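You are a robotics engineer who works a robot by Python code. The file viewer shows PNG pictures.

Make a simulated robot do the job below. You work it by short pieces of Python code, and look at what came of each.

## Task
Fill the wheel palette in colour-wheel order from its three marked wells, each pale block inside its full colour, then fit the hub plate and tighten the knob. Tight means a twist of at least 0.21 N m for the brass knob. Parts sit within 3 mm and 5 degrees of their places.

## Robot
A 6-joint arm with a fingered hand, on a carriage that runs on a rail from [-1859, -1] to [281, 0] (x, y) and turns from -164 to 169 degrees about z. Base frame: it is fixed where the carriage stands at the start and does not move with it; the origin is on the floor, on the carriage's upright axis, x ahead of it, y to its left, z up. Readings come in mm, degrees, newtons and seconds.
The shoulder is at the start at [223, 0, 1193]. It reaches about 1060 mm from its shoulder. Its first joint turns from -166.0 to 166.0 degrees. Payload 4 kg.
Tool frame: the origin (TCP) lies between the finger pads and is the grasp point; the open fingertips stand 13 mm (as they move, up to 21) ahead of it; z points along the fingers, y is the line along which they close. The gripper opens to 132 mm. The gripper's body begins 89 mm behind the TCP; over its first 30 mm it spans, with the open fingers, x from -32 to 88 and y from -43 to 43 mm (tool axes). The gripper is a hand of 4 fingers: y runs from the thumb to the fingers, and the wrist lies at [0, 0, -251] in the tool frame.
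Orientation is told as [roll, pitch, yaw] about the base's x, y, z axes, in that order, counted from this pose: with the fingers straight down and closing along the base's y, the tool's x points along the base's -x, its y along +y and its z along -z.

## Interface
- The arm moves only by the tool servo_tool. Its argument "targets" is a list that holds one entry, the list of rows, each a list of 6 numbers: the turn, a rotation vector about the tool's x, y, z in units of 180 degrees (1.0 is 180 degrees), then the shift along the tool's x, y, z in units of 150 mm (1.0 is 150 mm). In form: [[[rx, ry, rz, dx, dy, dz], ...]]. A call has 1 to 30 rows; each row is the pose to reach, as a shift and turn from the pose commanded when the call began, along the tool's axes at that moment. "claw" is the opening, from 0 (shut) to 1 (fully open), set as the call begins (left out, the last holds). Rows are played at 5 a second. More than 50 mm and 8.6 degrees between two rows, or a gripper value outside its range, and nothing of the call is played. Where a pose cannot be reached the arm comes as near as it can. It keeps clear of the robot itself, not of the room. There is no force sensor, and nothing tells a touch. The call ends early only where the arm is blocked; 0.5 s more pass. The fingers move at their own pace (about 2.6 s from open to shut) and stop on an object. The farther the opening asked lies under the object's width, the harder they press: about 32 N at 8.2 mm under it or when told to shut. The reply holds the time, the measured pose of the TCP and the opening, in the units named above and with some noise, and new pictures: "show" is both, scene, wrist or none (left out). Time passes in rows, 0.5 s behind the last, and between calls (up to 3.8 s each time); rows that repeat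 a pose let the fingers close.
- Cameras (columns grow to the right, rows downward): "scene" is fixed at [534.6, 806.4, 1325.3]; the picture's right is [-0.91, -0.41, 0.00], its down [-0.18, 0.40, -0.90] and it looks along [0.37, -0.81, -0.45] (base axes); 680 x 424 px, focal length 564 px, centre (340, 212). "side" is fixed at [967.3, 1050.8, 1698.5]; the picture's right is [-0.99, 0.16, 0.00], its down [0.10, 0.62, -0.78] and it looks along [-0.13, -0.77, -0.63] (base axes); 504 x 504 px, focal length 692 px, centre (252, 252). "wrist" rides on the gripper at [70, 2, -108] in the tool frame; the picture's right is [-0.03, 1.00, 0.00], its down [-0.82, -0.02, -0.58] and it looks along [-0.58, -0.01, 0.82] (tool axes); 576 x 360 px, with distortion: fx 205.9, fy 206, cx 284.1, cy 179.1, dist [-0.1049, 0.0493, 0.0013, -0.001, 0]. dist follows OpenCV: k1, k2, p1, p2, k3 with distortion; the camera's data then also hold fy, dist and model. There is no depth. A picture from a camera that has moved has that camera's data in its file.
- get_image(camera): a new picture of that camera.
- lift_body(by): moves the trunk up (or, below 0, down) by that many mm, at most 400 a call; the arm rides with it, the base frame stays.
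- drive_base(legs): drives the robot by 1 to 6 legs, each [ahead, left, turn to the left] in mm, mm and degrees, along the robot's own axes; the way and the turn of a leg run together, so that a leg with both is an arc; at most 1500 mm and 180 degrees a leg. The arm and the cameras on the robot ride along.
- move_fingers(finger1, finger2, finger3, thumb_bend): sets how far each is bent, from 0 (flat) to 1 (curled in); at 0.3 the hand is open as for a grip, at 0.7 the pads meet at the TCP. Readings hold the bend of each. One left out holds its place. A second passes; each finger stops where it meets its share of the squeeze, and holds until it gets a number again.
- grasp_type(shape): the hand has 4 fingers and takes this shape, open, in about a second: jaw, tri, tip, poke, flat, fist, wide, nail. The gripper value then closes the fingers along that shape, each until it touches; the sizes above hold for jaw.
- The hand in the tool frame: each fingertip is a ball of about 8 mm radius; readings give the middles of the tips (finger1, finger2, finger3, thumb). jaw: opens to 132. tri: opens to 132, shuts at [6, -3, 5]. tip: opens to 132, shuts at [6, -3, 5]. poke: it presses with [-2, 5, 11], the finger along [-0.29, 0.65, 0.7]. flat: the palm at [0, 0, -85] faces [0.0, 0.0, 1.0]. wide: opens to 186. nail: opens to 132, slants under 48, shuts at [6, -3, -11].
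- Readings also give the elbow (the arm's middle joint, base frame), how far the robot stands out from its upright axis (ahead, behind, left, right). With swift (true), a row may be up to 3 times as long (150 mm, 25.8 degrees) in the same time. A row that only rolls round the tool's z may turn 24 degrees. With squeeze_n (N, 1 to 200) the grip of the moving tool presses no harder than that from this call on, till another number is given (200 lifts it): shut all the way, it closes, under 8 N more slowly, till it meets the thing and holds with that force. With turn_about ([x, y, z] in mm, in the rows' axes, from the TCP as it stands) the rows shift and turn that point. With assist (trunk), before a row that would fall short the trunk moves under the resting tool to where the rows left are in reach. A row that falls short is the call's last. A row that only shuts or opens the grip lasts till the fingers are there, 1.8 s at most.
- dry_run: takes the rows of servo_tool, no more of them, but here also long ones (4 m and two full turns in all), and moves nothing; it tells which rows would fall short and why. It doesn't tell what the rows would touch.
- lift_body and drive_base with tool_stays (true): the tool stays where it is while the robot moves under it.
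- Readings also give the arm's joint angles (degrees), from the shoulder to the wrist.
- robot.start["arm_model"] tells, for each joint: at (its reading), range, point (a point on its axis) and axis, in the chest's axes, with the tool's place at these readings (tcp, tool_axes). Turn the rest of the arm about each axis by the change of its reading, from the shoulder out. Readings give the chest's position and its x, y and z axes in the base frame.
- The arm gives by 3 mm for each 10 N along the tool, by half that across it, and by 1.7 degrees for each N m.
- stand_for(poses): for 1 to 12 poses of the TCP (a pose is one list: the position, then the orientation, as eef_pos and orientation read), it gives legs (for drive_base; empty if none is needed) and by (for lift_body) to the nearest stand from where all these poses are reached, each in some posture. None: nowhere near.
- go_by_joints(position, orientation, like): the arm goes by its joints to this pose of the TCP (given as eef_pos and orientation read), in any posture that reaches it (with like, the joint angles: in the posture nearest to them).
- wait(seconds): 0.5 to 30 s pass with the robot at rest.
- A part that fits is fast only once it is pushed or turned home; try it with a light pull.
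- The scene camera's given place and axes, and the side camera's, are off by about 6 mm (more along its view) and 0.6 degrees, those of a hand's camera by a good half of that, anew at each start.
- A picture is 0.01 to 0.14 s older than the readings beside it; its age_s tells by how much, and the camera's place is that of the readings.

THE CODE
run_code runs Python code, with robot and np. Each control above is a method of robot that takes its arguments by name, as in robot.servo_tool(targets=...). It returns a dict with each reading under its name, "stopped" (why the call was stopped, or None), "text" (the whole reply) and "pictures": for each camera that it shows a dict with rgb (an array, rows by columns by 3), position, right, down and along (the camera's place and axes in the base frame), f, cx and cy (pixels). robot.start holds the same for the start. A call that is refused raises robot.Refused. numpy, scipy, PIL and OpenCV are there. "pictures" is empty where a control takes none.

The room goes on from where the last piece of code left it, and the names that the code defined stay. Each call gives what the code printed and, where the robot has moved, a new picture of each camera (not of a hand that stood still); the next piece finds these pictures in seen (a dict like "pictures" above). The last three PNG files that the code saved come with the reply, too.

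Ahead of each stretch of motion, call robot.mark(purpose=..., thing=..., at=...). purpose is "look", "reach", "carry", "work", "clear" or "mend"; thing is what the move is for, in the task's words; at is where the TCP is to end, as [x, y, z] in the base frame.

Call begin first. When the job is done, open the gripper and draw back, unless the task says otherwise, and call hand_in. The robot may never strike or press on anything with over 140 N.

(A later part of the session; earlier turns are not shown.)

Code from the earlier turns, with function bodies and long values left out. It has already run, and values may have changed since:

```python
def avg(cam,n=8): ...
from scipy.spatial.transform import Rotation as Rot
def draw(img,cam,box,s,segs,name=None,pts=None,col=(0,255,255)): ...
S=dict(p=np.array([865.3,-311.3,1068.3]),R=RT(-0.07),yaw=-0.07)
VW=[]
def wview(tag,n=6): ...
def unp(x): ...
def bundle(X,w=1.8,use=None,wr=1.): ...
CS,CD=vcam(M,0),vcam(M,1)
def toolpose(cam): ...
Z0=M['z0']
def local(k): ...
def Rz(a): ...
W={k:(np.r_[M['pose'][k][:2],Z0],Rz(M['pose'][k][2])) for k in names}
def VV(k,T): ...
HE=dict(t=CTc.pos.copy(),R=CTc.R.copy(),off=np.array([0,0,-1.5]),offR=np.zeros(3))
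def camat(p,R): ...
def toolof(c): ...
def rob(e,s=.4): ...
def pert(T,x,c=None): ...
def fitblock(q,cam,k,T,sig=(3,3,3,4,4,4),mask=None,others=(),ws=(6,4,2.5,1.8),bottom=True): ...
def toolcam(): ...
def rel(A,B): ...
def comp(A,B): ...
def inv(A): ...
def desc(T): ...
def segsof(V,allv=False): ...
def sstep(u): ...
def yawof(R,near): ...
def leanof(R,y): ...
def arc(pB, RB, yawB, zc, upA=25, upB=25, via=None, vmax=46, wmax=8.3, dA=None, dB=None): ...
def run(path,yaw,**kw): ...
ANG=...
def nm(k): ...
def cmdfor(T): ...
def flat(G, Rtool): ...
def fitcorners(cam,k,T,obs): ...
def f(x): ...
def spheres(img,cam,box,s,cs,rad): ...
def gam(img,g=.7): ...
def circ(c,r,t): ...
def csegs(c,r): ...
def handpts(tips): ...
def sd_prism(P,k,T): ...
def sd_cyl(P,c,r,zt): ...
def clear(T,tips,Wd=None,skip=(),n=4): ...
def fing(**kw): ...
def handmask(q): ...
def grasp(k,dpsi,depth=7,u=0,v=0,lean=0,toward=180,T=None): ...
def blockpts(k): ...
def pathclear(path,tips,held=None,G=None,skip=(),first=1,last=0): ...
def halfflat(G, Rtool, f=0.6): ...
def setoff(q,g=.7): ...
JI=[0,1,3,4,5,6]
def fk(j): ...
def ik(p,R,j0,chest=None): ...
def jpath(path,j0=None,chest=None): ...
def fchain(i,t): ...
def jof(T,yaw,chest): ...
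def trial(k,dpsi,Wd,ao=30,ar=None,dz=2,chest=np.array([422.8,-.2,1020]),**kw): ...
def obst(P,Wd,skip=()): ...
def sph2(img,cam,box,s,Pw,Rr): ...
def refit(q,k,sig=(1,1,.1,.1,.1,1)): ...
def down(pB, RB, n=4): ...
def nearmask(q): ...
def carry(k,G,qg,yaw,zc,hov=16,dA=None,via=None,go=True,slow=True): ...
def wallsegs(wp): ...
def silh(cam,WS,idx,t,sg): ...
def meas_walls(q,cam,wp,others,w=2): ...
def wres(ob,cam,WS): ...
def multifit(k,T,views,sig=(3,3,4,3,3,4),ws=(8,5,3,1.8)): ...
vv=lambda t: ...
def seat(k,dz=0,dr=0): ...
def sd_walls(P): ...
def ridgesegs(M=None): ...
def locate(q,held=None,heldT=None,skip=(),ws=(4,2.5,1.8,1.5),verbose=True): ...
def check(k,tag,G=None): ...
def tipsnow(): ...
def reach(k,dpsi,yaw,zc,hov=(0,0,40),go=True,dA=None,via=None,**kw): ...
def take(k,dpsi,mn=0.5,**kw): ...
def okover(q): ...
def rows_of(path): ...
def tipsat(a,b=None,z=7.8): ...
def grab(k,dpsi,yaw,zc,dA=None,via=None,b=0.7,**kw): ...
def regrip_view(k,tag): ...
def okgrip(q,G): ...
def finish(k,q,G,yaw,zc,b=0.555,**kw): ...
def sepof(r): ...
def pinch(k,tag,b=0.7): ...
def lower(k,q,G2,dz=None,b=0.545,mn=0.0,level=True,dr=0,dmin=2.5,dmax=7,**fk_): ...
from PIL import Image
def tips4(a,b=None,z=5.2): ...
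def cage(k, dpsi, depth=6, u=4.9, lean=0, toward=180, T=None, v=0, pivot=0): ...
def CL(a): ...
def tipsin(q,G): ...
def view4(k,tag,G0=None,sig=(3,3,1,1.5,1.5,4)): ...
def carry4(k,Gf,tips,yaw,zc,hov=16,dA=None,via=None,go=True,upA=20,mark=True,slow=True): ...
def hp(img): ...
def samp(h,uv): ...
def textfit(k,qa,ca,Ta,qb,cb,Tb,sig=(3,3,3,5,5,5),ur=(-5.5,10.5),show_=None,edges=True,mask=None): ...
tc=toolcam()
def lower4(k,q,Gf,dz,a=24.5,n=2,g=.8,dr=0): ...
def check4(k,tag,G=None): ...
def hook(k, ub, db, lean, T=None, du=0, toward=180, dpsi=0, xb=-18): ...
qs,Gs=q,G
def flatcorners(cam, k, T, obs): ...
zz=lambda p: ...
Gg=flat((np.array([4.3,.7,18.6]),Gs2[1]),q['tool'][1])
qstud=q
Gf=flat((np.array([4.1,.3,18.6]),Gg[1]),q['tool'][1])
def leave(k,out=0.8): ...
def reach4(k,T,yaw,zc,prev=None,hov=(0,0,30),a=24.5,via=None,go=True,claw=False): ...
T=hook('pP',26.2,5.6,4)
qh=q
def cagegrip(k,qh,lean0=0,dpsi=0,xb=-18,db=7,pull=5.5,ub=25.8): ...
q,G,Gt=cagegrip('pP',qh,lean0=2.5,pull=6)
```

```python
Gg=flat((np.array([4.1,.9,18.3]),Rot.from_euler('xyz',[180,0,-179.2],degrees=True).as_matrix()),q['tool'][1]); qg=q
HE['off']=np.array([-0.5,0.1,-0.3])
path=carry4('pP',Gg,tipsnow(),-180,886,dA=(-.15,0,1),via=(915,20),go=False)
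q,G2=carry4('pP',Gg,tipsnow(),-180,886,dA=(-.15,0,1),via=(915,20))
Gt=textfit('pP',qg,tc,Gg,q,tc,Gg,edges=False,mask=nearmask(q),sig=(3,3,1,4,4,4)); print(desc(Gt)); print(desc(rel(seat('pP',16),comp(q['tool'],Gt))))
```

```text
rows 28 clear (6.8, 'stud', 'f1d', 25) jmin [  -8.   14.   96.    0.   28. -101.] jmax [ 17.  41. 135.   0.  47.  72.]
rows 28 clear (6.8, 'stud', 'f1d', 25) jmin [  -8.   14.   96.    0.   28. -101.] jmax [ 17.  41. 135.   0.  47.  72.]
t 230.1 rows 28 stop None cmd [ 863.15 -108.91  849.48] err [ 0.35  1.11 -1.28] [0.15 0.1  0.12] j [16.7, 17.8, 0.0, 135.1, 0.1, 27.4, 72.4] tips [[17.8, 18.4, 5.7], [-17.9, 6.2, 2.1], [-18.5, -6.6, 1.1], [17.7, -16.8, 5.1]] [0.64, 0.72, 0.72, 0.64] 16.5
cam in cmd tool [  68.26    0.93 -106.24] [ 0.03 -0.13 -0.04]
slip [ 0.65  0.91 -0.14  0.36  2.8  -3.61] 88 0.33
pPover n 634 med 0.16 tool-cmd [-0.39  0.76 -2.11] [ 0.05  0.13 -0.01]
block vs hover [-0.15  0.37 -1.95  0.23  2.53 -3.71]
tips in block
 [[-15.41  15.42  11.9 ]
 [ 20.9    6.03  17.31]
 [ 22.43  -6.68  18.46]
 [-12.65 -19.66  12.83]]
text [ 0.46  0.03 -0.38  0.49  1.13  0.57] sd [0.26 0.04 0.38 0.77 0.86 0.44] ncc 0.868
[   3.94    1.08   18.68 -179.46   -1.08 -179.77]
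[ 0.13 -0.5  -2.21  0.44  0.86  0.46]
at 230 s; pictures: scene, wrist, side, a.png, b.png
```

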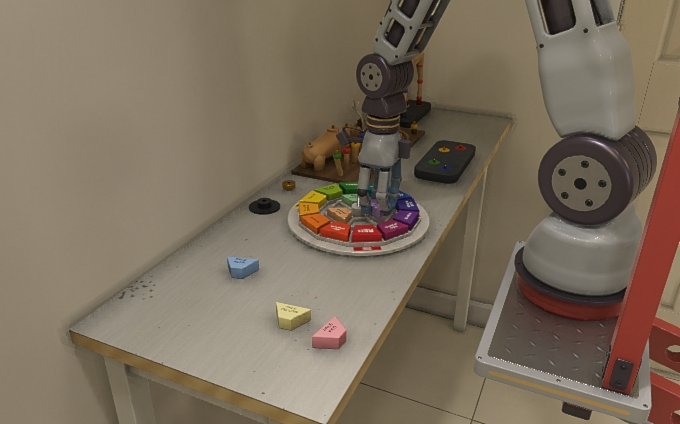

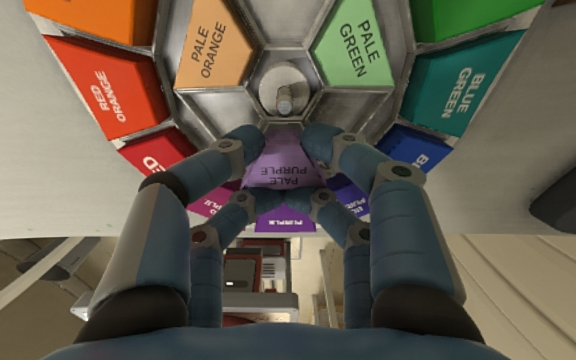

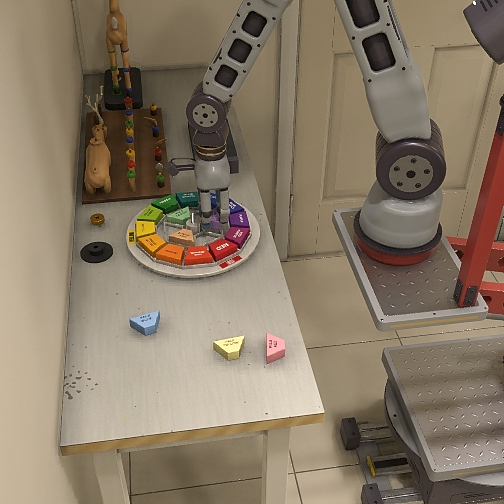

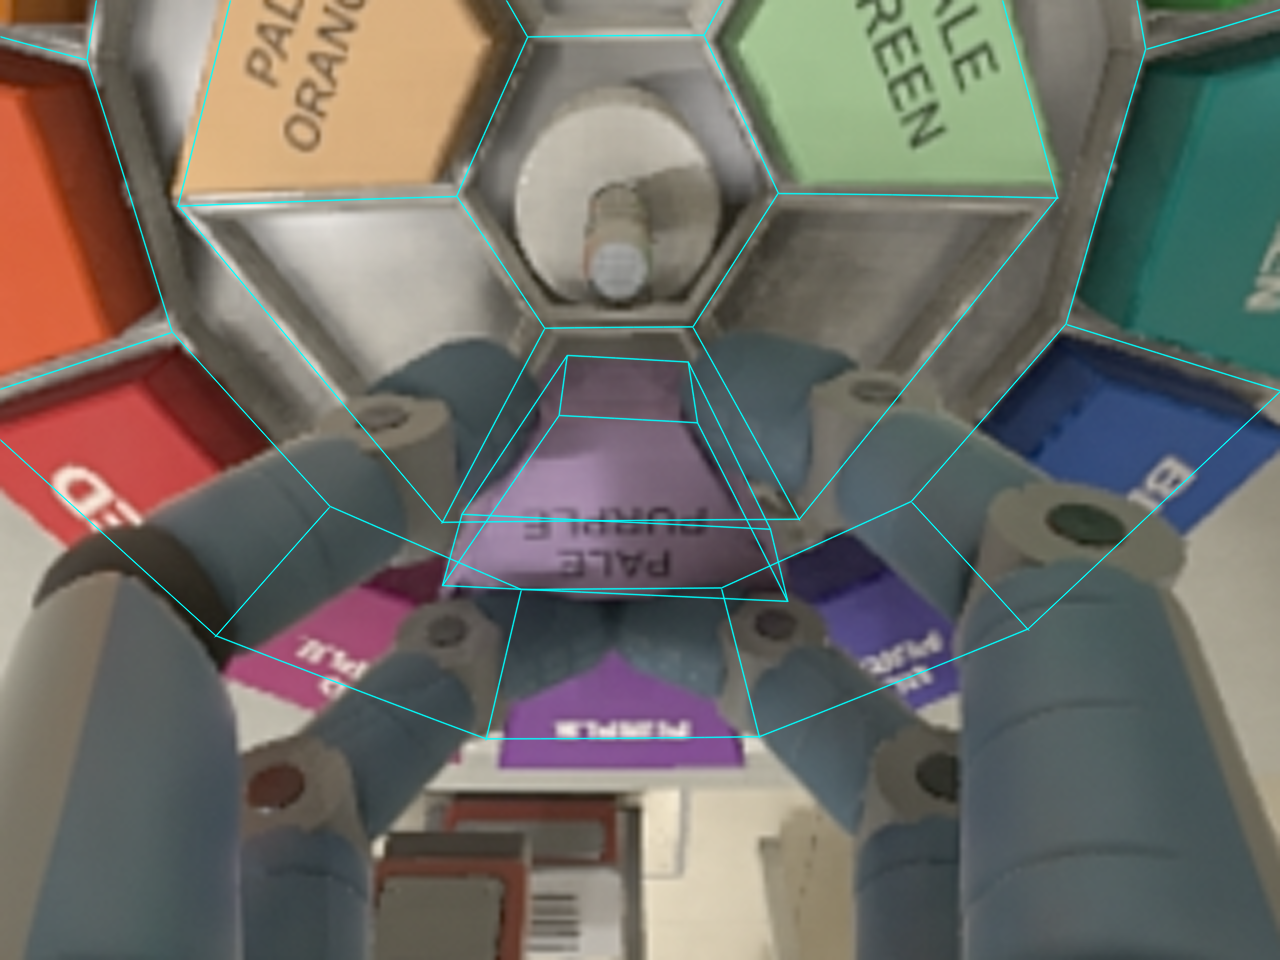

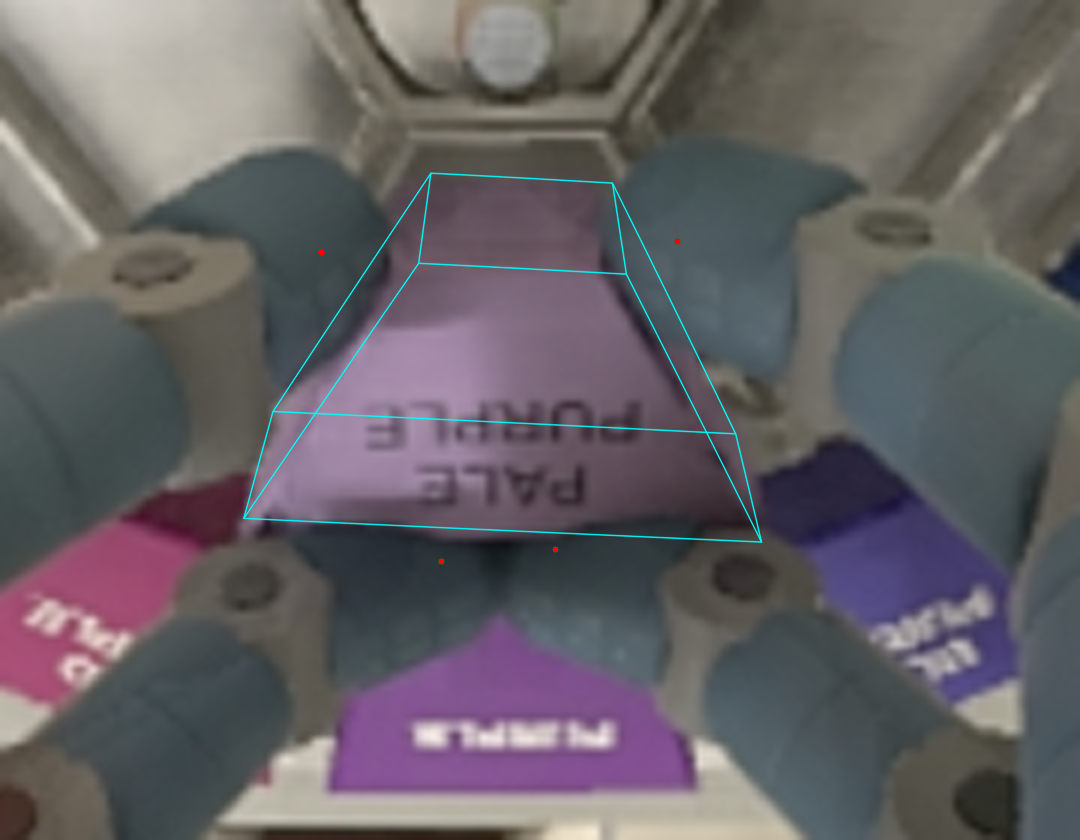

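```python
qstud2=q
Gf=flat((np.array([3.8,.8,18.4]),Gg[1]),q['tool'][1]); print(desc(Gf))
x=lower4('pP',q,Gf,3.6,a=23.5,g=.7,n=1)
```

```text
[   3.88    0.82   18.4  -179.9    -0.23 -179.2 ]
at release [(0.3, 'ribs', 'f1d'), (7.1, 'P', 'f3d'), (8.5, 'pal', 'f1d'), (8.9, 'boss', 'f1d')] open [(1.3, 'ribs', 'f2d'), (2.5, 'BP', 'f2d'), (2.6, 'RP', 'f3d'), (9.0, 'pal', 'f1d')]
t 231.3 rows 4 stop None cmd [ 863.37 -109.48  838.46] err [-0.07  0.48 -2.56] [ 0.1  -0.17  0.22] j [16.8, 19.2, 0.0, 135.3, 0.1, 25.7, 72.2] tips [[17.8, 18.4, 5.7], [-17.9, 6.2, 2.1], [-18.5, -6.6, 1.1], [17.7, -16.8, 5.1]] [0.64, 0.72, 0.72, 0.64] 16.5
t 232.8 rows 1 stop None cmd [ 863.37 -109.48  838.46] err [-0.27  0.48 -2.16] [ 0.1  -0.27  0.22] j [16.8, 19.2, 0.0, 135.3, 0.0, 25.7, 72.2] tips [[18.7, 24.4, 5.1], [-18.3, 24.5, 5.3], [-17.8, -23.7, 4.5], [18.6, -23.3, 5.2]] [0.6, 0.6, 0.61, 0.61] 31.6
cam in cmd tool [  67.89    2.05 -108.19] [-0.08  0.29 -0.15]
pPfree n 723 med 0.13 tool-cmd [-0.4   0.2  -0.99] [ 0.01 -0.    0.05]
pP off seat [ 0.21  0.15 -0.15  0.6   0.68 -5.76] n 81 med 0.64
at 233 s; pictures: scene, wrist, side, a.png
```

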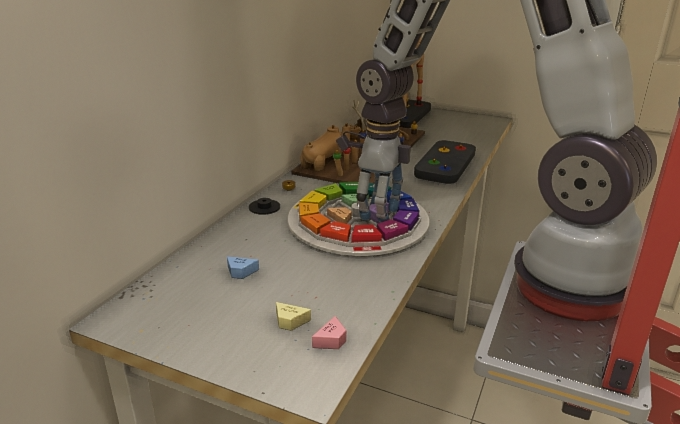

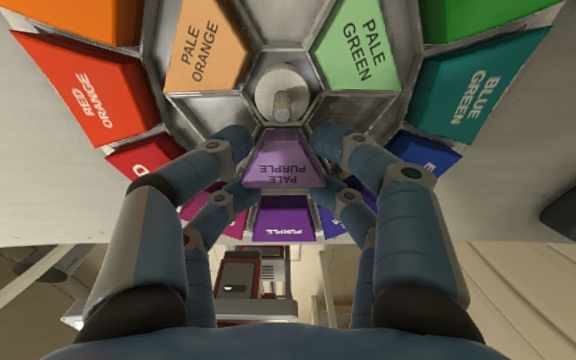

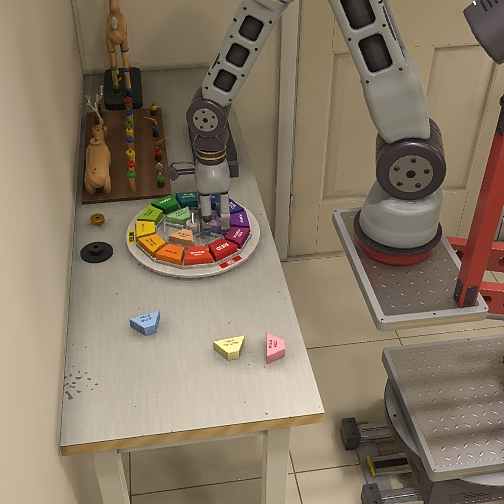

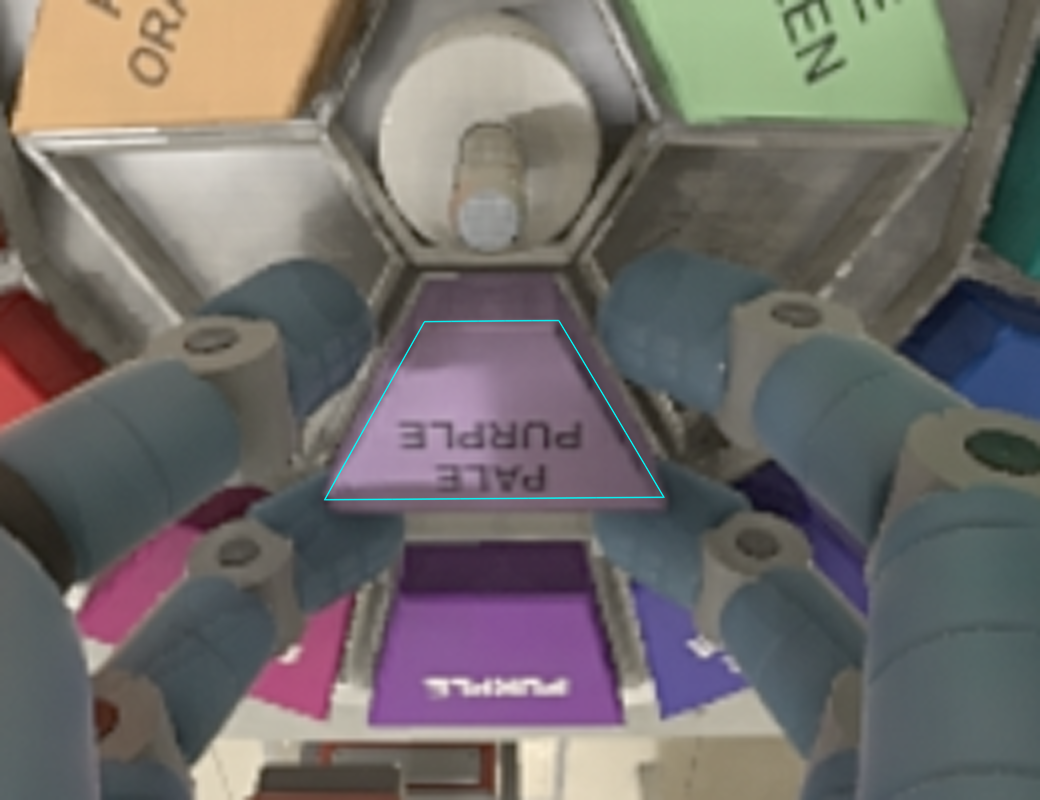

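```python
qf=VW[-1]; print(qf['tag'])
Gt=textfit('pP',qstud2,tc,Gf,qf,tc,Gf,edges=False,sig=(3,3,4,5,5,4)); print(desc(Gt)); print('vs seat',desc(rel(seat('pP'),comp(qf['tool'],Gt))))
Gt=textfit('pP',qh,qh['loc'],(np.array([1091.2,86.78,Z0]),Rz(19.8)),qf,tc,Gf,edges=True,mask=nearmask(qf),sig=(3,3,4,5,5,4)); print(desc(Gt)); print('vs seat',desc(rel(seat('pP'),comp(qf['tool'],Gt))))
qgf=[v for v in VW if v['tag']=='pGfree'][-1]
Gg_=(np.array([4.1,.3,18.6]),Gs[1]); Gt_=textfit('pG',qstud,tc,Gg_,qgf,tc,Gg_,edges=False,sig=(3,3,4,5,5,4)); print('pG vs seat',desc(rel(seat('pG'),comp(qgf['tool'],Gt_))))
sc=avg('scene',8); sd=avg('side',8)
segs=segsof(VV('pP',seat('pP')))+segsof(VV('pO',seat('pO')))+segsof(VV('pG',seat('pG')))
a=draw(gam(sc['img']),CS,(320,180,430,240),9,segs); b=draw(gam(sd['img']),CD,(150,190,260,255),9,segs); Image.fromarray(np.vstack([a,b])).save('b.png')
a=draw(gam(qgf['img']),qgf['loc'],(230,110,340,200),7,[]); b=draw(gam(qf['img']),qf['loc'],(230,110,340,200),7,[]); Image.fromarray(np.hstack([a,b])).save('a.png')
```

```text
pPfree
text [-0.83 -0.64 -0.39 -0.6  -0.87 -0.8 ] sd [0.3  0.04 0.44 0.9  0.97 0.51] ncc 0.932
[   4.48    0.01   18.78  179.5     0.64 -178.4 ]
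vs seat [-0.56 -0.45  3.78 -0.61 -1.02 -0.85]
text [-1.73 -0.47  1.36  2.76 -2.07  0.22] sd [0.27 0.04 0.4  0.78 0.59 0.45] ncc 0.723
[   5.02    1.14   17.01 -177.14    1.85 -179.37]
vs seat [-1.13  0.67  5.55  2.75 -2.22  0.12]
text [-0.07  0.22 -4.72 -1.94 -6.34 -1.2 ] sd [0.28 0.06 0.41 1.13 1.22 0.54] ncc 0.927
pG vs seat [ 1.97 -0.41 -1.33 -2.04 -5.98 -1.04]
at 233 s; pictures: b.png, a.png
```

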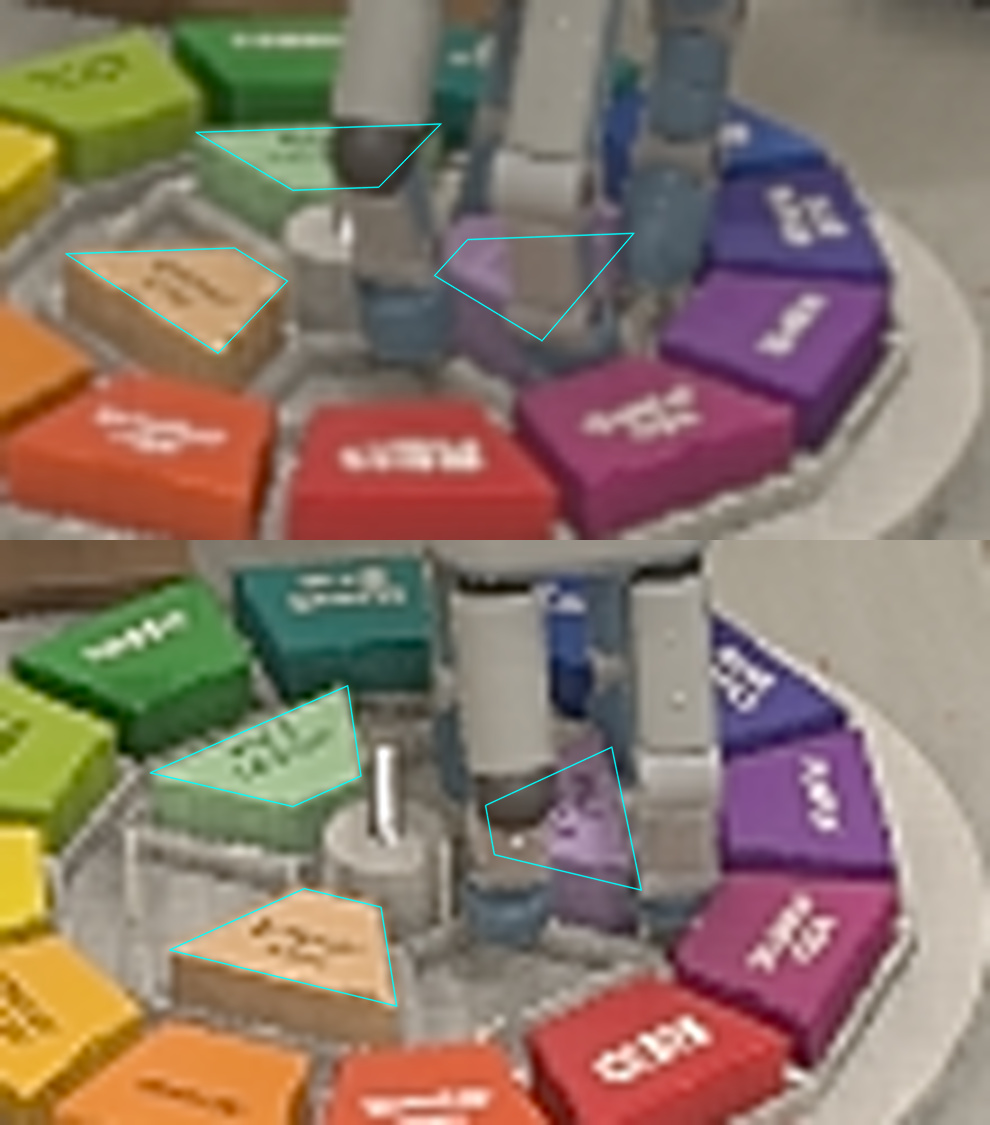

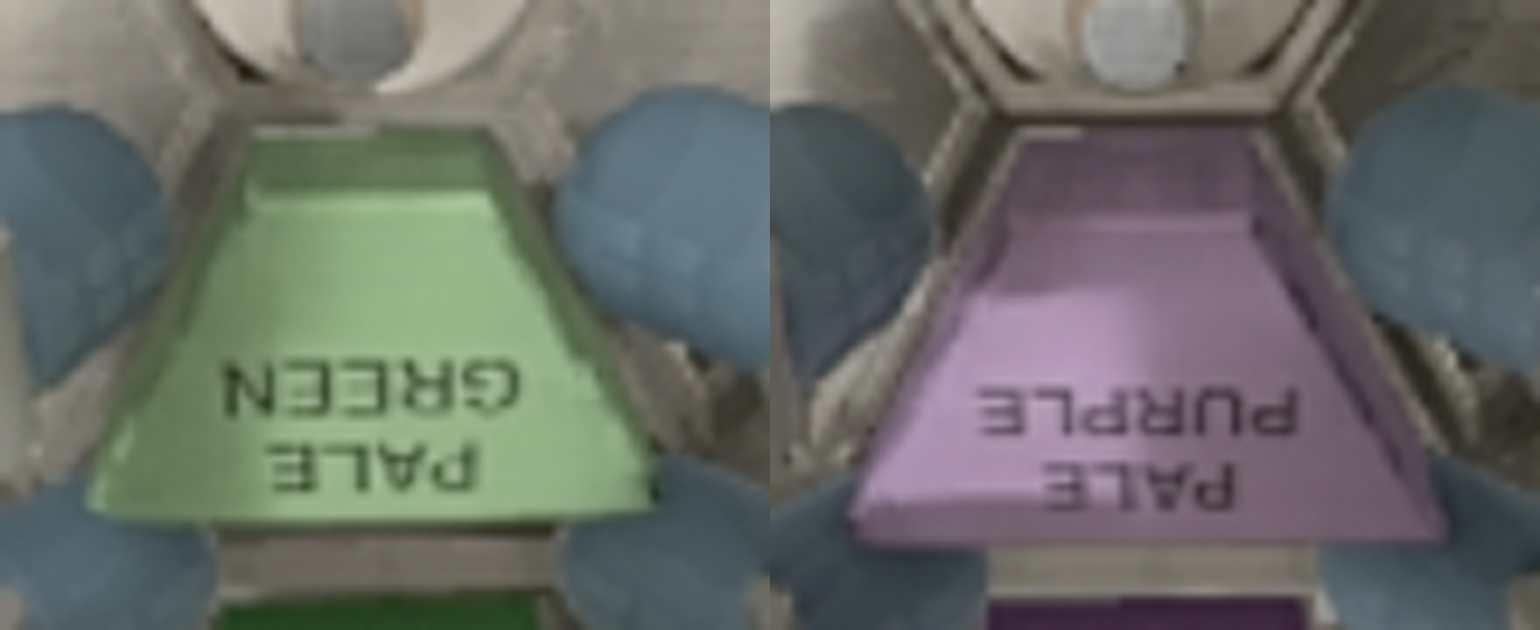

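```python
p0=S['p'].copy()
r=run([(p0+[-1.7,0,0],S['R']),(p0+[-1.9,0,2],S['R']),(p0+[-1.9,0,10],S['R'])],S['yaw'])
W['pP']=seat('pP')
x=check4('pP','pPfree2',None)
sc=avg('scene',8); sd=avg('side',8)
a=draw(gam(sc['img']),CS,(320,180,430,240),9,segs); b=draw(gam(sd['img']),CD,(150,190,260,255),9,segs); Image.fromarray(np.vstack([a,b])).save('b.png')
```

```text
t 233.9 rows 3 stop None cmd [ 861.47 -109.48  848.46] err [-0.67  0.38 -1.06] [ 0.1  -0.27  0.22] j [16.8, 17.7, 0.0, 135.3, 0.0, 27.1, 72.2] tips [[18.7, 24.4, 5.1], [-18.3, 23.9, 5.6], [-17.8, -23.7, 4.5], [18.6, -23.3, 5.2]] [0.6, 0.6, 0.61, 0.61] 31.1
cam in cmd tool [  67.71    1.25 -107.49] [-0.05  0.25 -0.07]
pPfree2 n 658 med 0.14 tool-cmd [-0.29  0.89 -1.23] [-0.01 -0.01  0.03]
pP off seat [-0.24  0.   -0.06  0.07  0.27  0.36] n 70 med 0.12
at 234 s; pictures: scene, wrist, side, a.png, b.png
```

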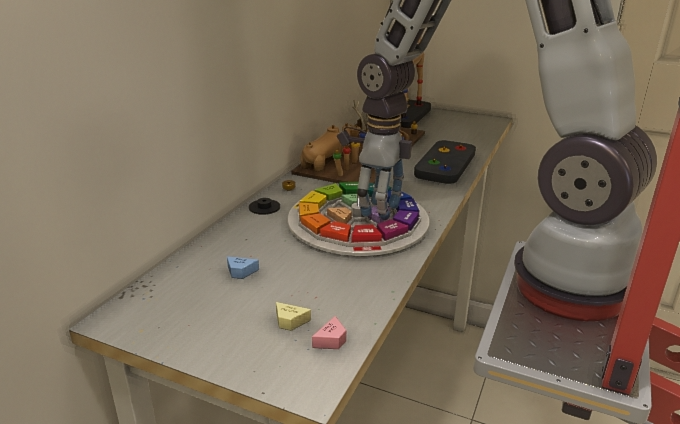

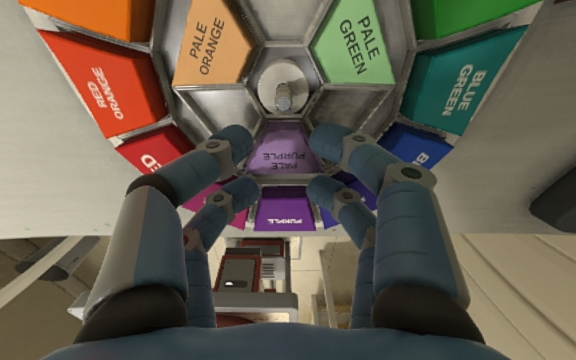

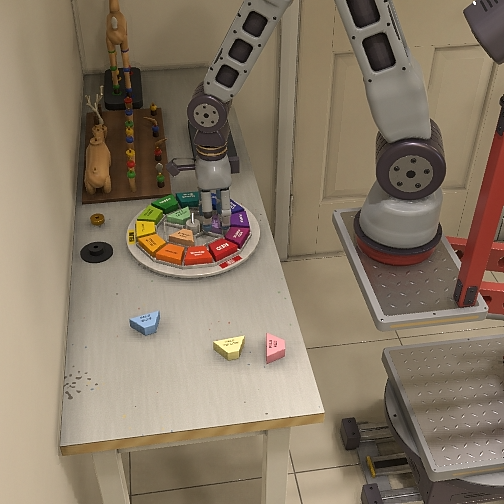

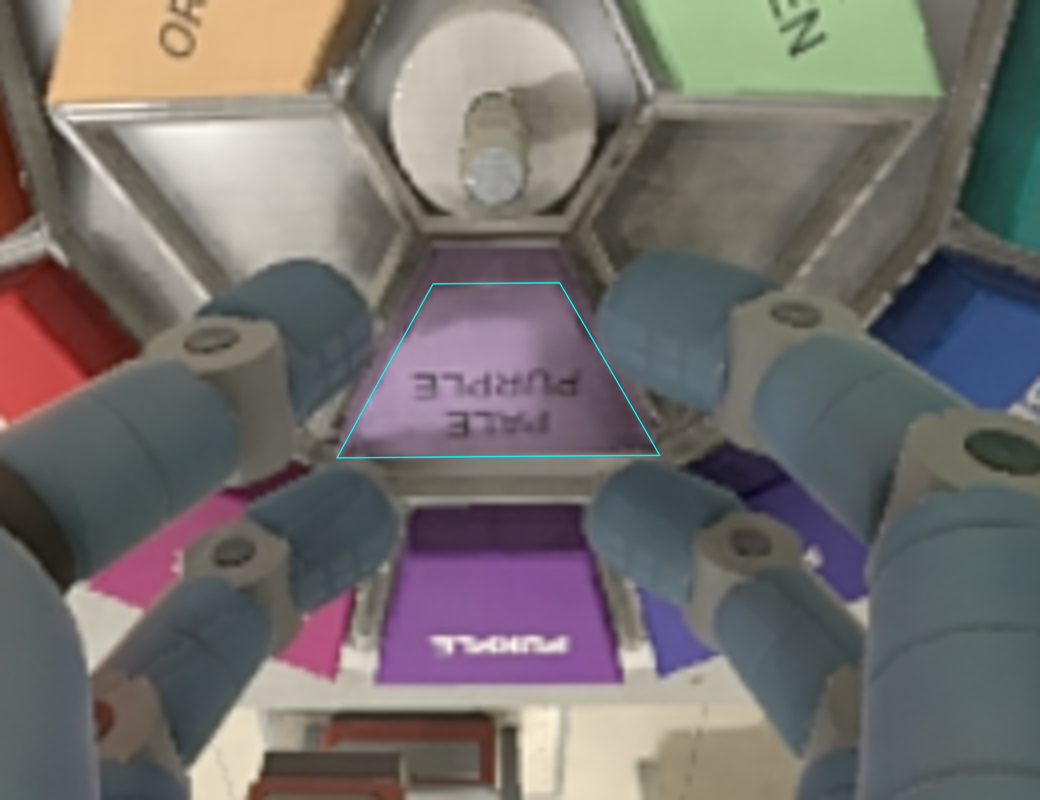

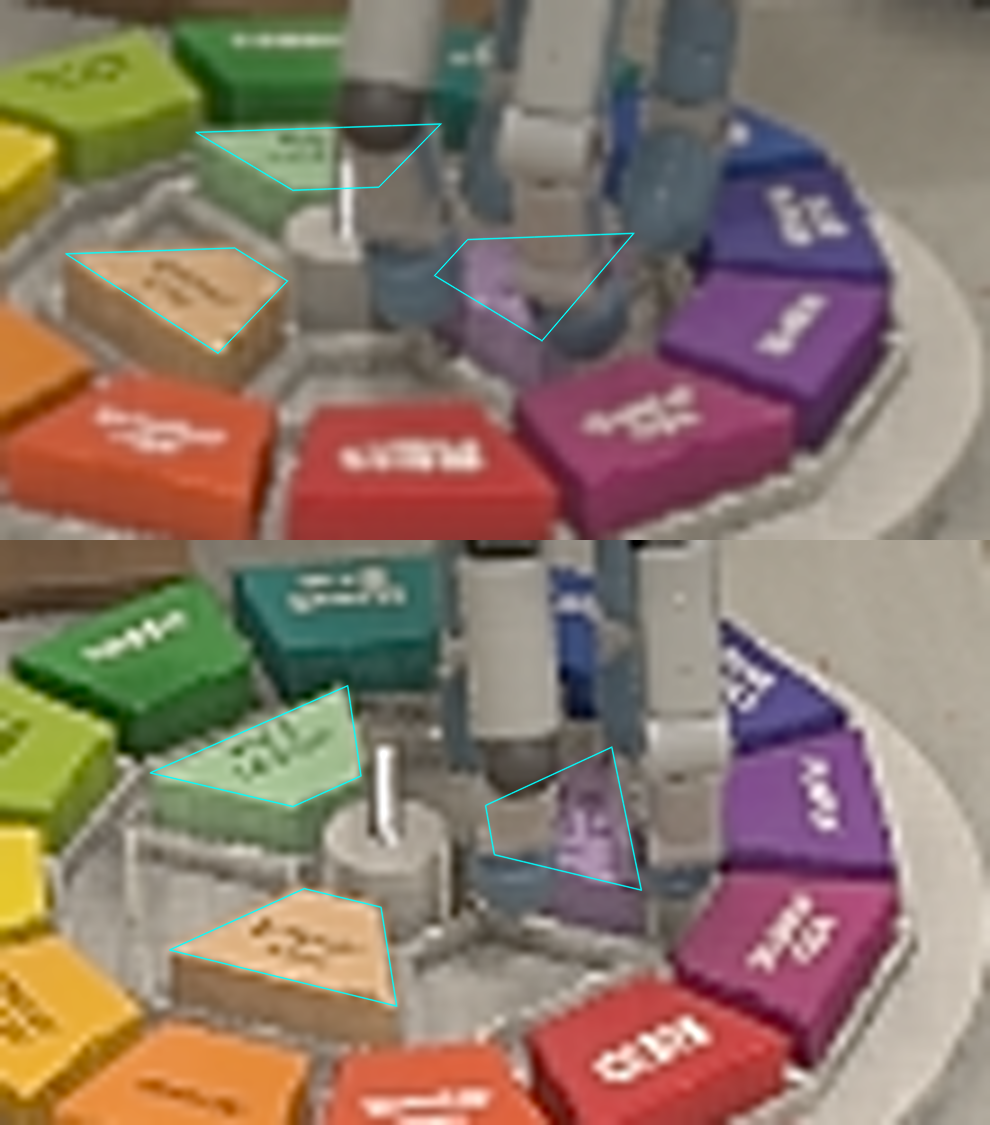

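```python
HE['off']=np.array([-0.5,0.8,-0.1])
T=hook('pR',25.8,6.3,0,dpsi=-180,xb=18)
q=reach4('pR',T,-189,880,hov=(0,0,28),a=23.7)
```

```text
rows 13 clear (15.8, 'pR', 'f3d', 12) at grip [(0.6, 'pR', 'f1d'), (6.2, 'table', 'f1d'), (19.3, 'pY', 'f1d'), (162.6, 'pB', 'cam')] jmin [-39.  10. 133.  -0.  29.  72.] jmax [ 17.  18. 140.   0.  32. 138.]
t 237.0 rows 13 stop None cmd [804.78 241.31 850.08] err [-0.08  1.69 -0.68] [-0.16  0.08  0.03] j [-39.1, 18.7, 0.0, 132.9, 0.1, 28.7, 138.5] tips [[18.7, 24.4, 5.1], [-18.3, 23.9, 5.6], [-17.8, -23.7, 4.5], [18.6, -23.3, 5.2]] [0.6, 0.6, 0.61, 0.61] 31.0
cam in cmd tool [  67.79    0.08 -106.99] [-0.27 -0.17 -0.13]
pRhover n 156 med 0.17 tool-cmd [-0.17  2.3  -0.39] [ 0.07 -0.17  0.04]
refit [-0.03 -0.13 -0.01 -0.    0.01 -0.21] 116 [796.53 243.26 802.88   0.     0.    -9.64]
at 237 s; pictures: scene, wrist, side, a.png
```

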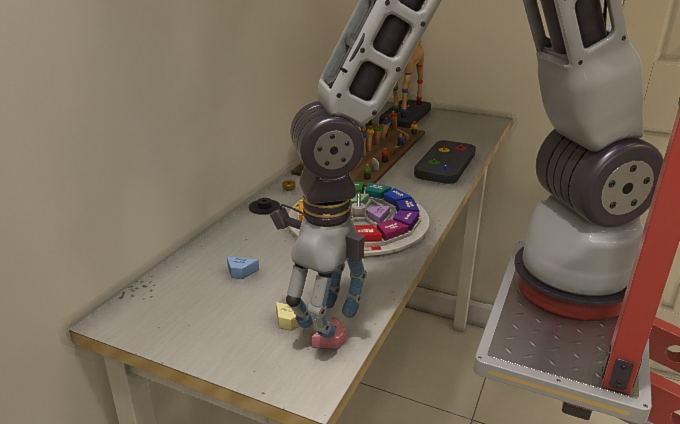

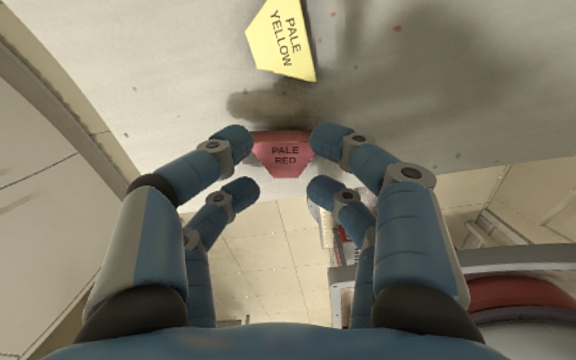

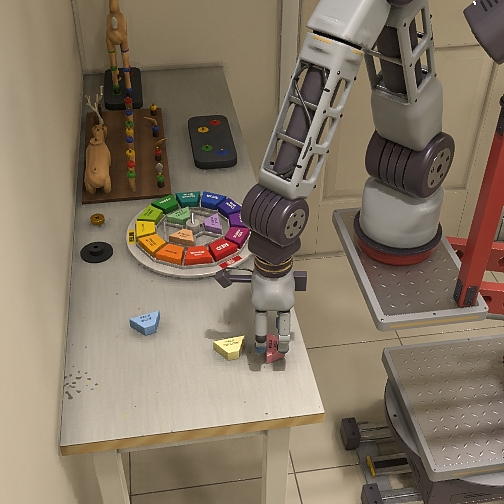

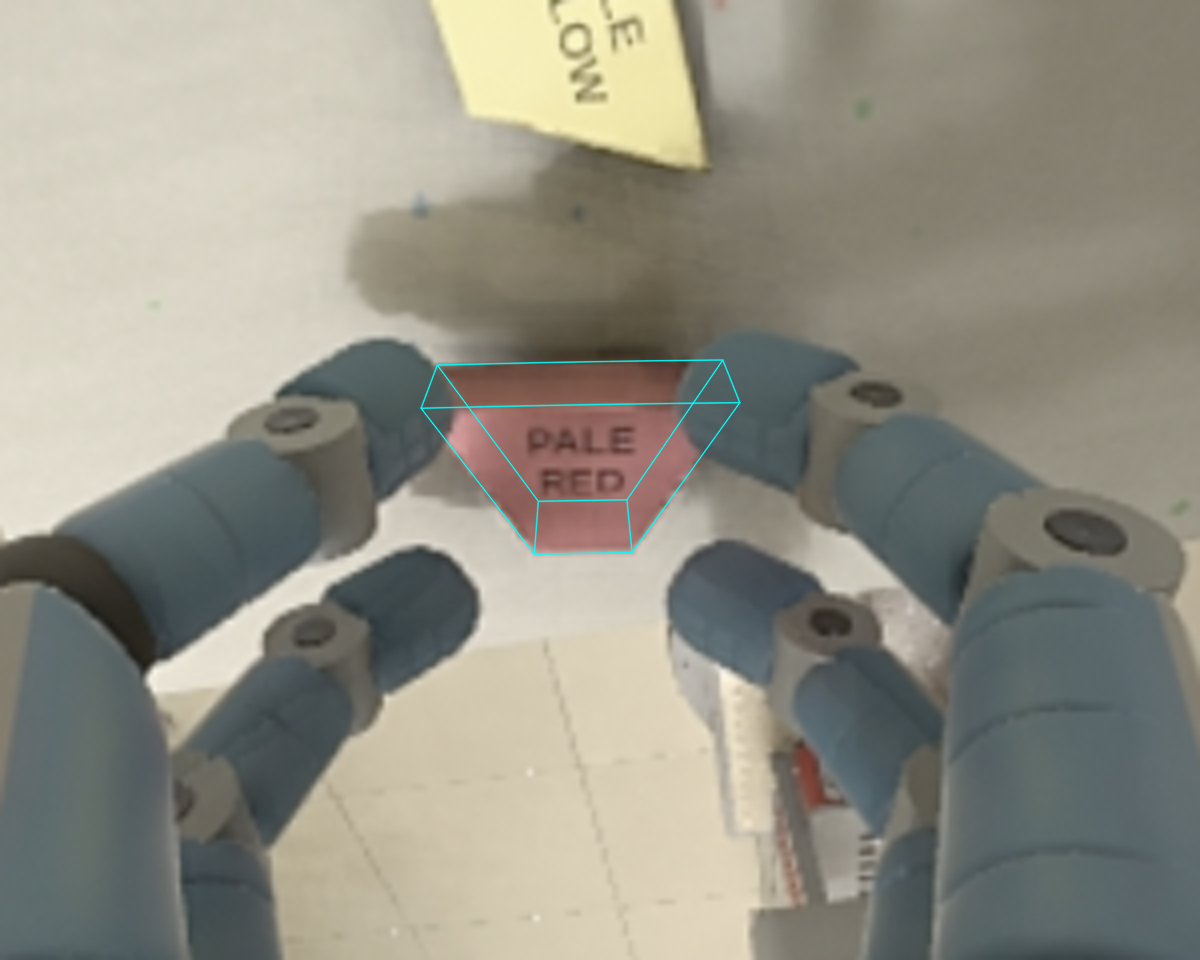

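```python
qh=q; setoff(q,.45); print(HE['off']); Wh=W['pR']
q,G,Gt=cagegrip('pR',qh,lean0=0,dpsi=-180,xb=18,db=6.4,pull=4,ub=26.2)
```

```text
[-0.35  1.48 -0.23]
[(1.0, 'pR', 'f3d'), (5.7, 'table', 'f2d'), (18.9, 'pY', 'f1d')] [(5.7, 'table', 'f2d'), (22.7, 'pY', 'f1d'), (165.1, 'pB', 'cam')]
t 238.7 rows 7 stop None cmd [801.03 241.08 822.11] err [ 0.27 -0.98 -0.81] [-0.16  0.08  0.24] j [-39.3, 22.0, 0.0, 134.4, 0.1, 23.9, 138.6] tips [[18.7, 24.4, 5.1], [-18.3, 23.9, 5.6], [-17.8, -23.7, 4.5], [18.6, -23.3, 5.2]] [0.6, 0.6, 0.61, 0.61] 31.0
t 239.7 rows 2 stop None cmd [801.03 241.08 822.11] err [ 0.37 -0.88 -0.81] [-0.16  0.08  0.24] j [-39.3, 22.0, 0.0, 134.4, 0.1, 23.9, 138.5] tips [[17.9, 11.7, 2.8], [-18.1, 18.0, 4.5], [-18.1, -18.2, 5.4], [19.4, -13.2, 3.6]] [0.68, 0.64, 0.64, 0.65] 18.7
cam in cmd tool [  67.85    2.23 -107.86] [-0.18 -0.14 -0.28]
pRgrip n 99 med 0.13 tool-cmd [-0.46  0.71 -0.43] [-0.03 -0.15  0.13]
edges [-1.9   0.43 -1.07 -0.45 -1.55  0.36] 85 0.24 [ -6.06  -0.3   20.06 179.54   1.55  -0.37]
text [-0.72  0.58  0.01  0.47  0.38 -0.17] sd [0.25 0.06 0.32 0.59 0.51 0.32] ncc 0.878
[  -5.43   -0.72   18.99 -179.53   -0.38    0.17]
[[ 23.26 -12.21  16.45]
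 [-12.71 -18.64  14.56]
 [-12.81  17.56  13.37]
 [ 24.69  12.68  15.45]]
at 240 s; pictures: scene, wrist, side, b.png
```

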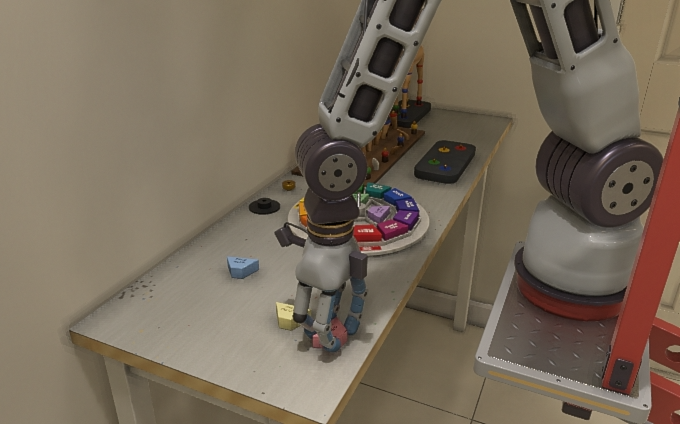

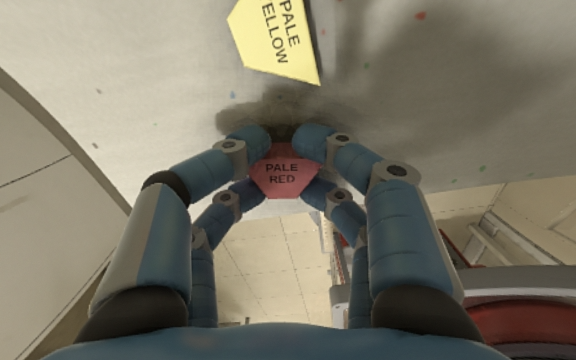

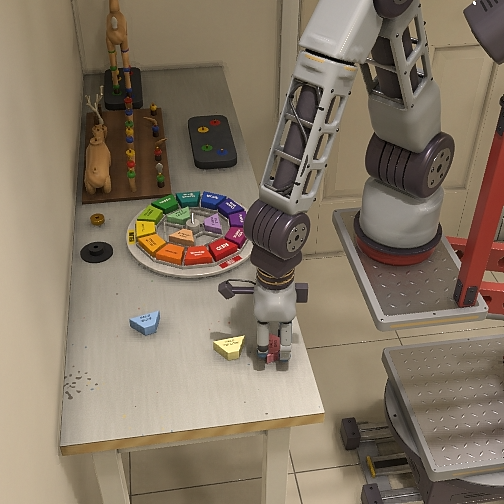

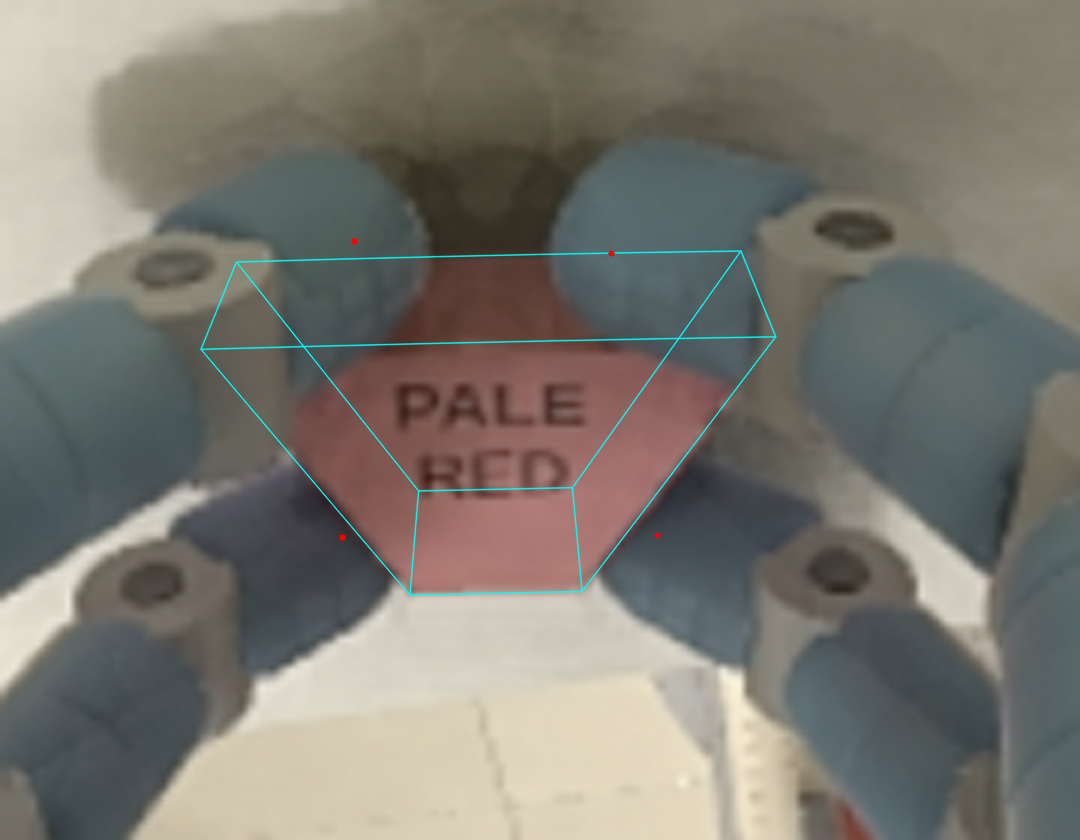

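```python
Gg=flat((np.array([-5.4,-.6,19.0]),Gt[1]),q['tool'][1]); qg=q
HE['off']=np.array([-0.5,-0.3,-0.6])
Gc=(Gg[0]+[1.5,0,0],Gg[1])
q,G2=carry4('pR',Gc,tipsnow(),-60,884,hov=25)
Gt=textfit('pR',qg,tc,Gg,q,tc,Gc,edges=False,mask=nearmask(q),sig=(3,3,1,3,3,4)); print(desc(Gt)); print(desc(rel(seat('pR',25),comp(q['tool'],Gt))))
Gt2=textfit('pR',qh,qh['loc'],Wh,q,tc,Gc,edges=True,mask=nearmask(q),sig=(3,3,1,3,3,4)); print(desc(Gt2)); print(desc(rel(seat('pR',25),comp(q['tool'],Gt2))))
```

```text
rows 21 clear (8.3, 'pO', 'held', 20) jmin [-39.  11. 132.  -0.  24. -41.] jmax [ 11.  22. 137.   0.  33. 139.]
t 244.3 rows 21 stop None cmd [885.66 -71.25 859.48] err [-0.56  0.05 -1.48] [0.19 0.11 0.15] j [10.5, 17.8, 0.0, 132.5, 0.2, 30.1, -41.0] tips [[18.6, 5.8, 0.8], [-18.0, 17.3, 4.9], [-17.7, -16.4, 4.5], [19.1, -8.5, 1.9]] [0.72, 0.65, 0.65, 0.66] 17.5
cam in cmd tool [  70.16    0.63 -106.23] [ 0.06  0.1  -0.16]
slip [ 0.43 -0.02 -0.11  0.29 -0.74 -0.68] 55 0.18
pRover n 699 med 0.16 tool-cmd [-0.01 -0.32 -2.01] [0.29 0.09 0.11]
block vs hover [ 0.51 -0.34 -1.54  0.36 -1.11 -0.68]
tips in block
 [[ 22.08  -5.91  18.06]
 [-14.4  -17.97  14.5 ]
 [-14.59  15.73  14.71]
 [ 22.35   8.39  16.88]]
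text [-0.2  -0.06 -0.14 -0.41 -3.01  0.23] sd [0.35 0.08 0.47 0.75 0.84 0.37] ncc 0.958
[ -3.15  -0.3   19.12 179.61   3.01  -0.07]
[ 0.51 -0.57 -1.54 -0.36 -3.39  0.24]
text [-0.32  0.09 -0.39  0.35 -3.16  0.26] sd [0.31 0.06 0.42 0.53 0.53 0.32] ncc 0.898
[  -3.22   -0.66   19.37 -179.63    3.16   -0.08]
[ 0.44 -0.21 -1.79  0.4  -3.53  0.25]
at 244 s; pictures: scene, wrist, side, a.png, b.png
```

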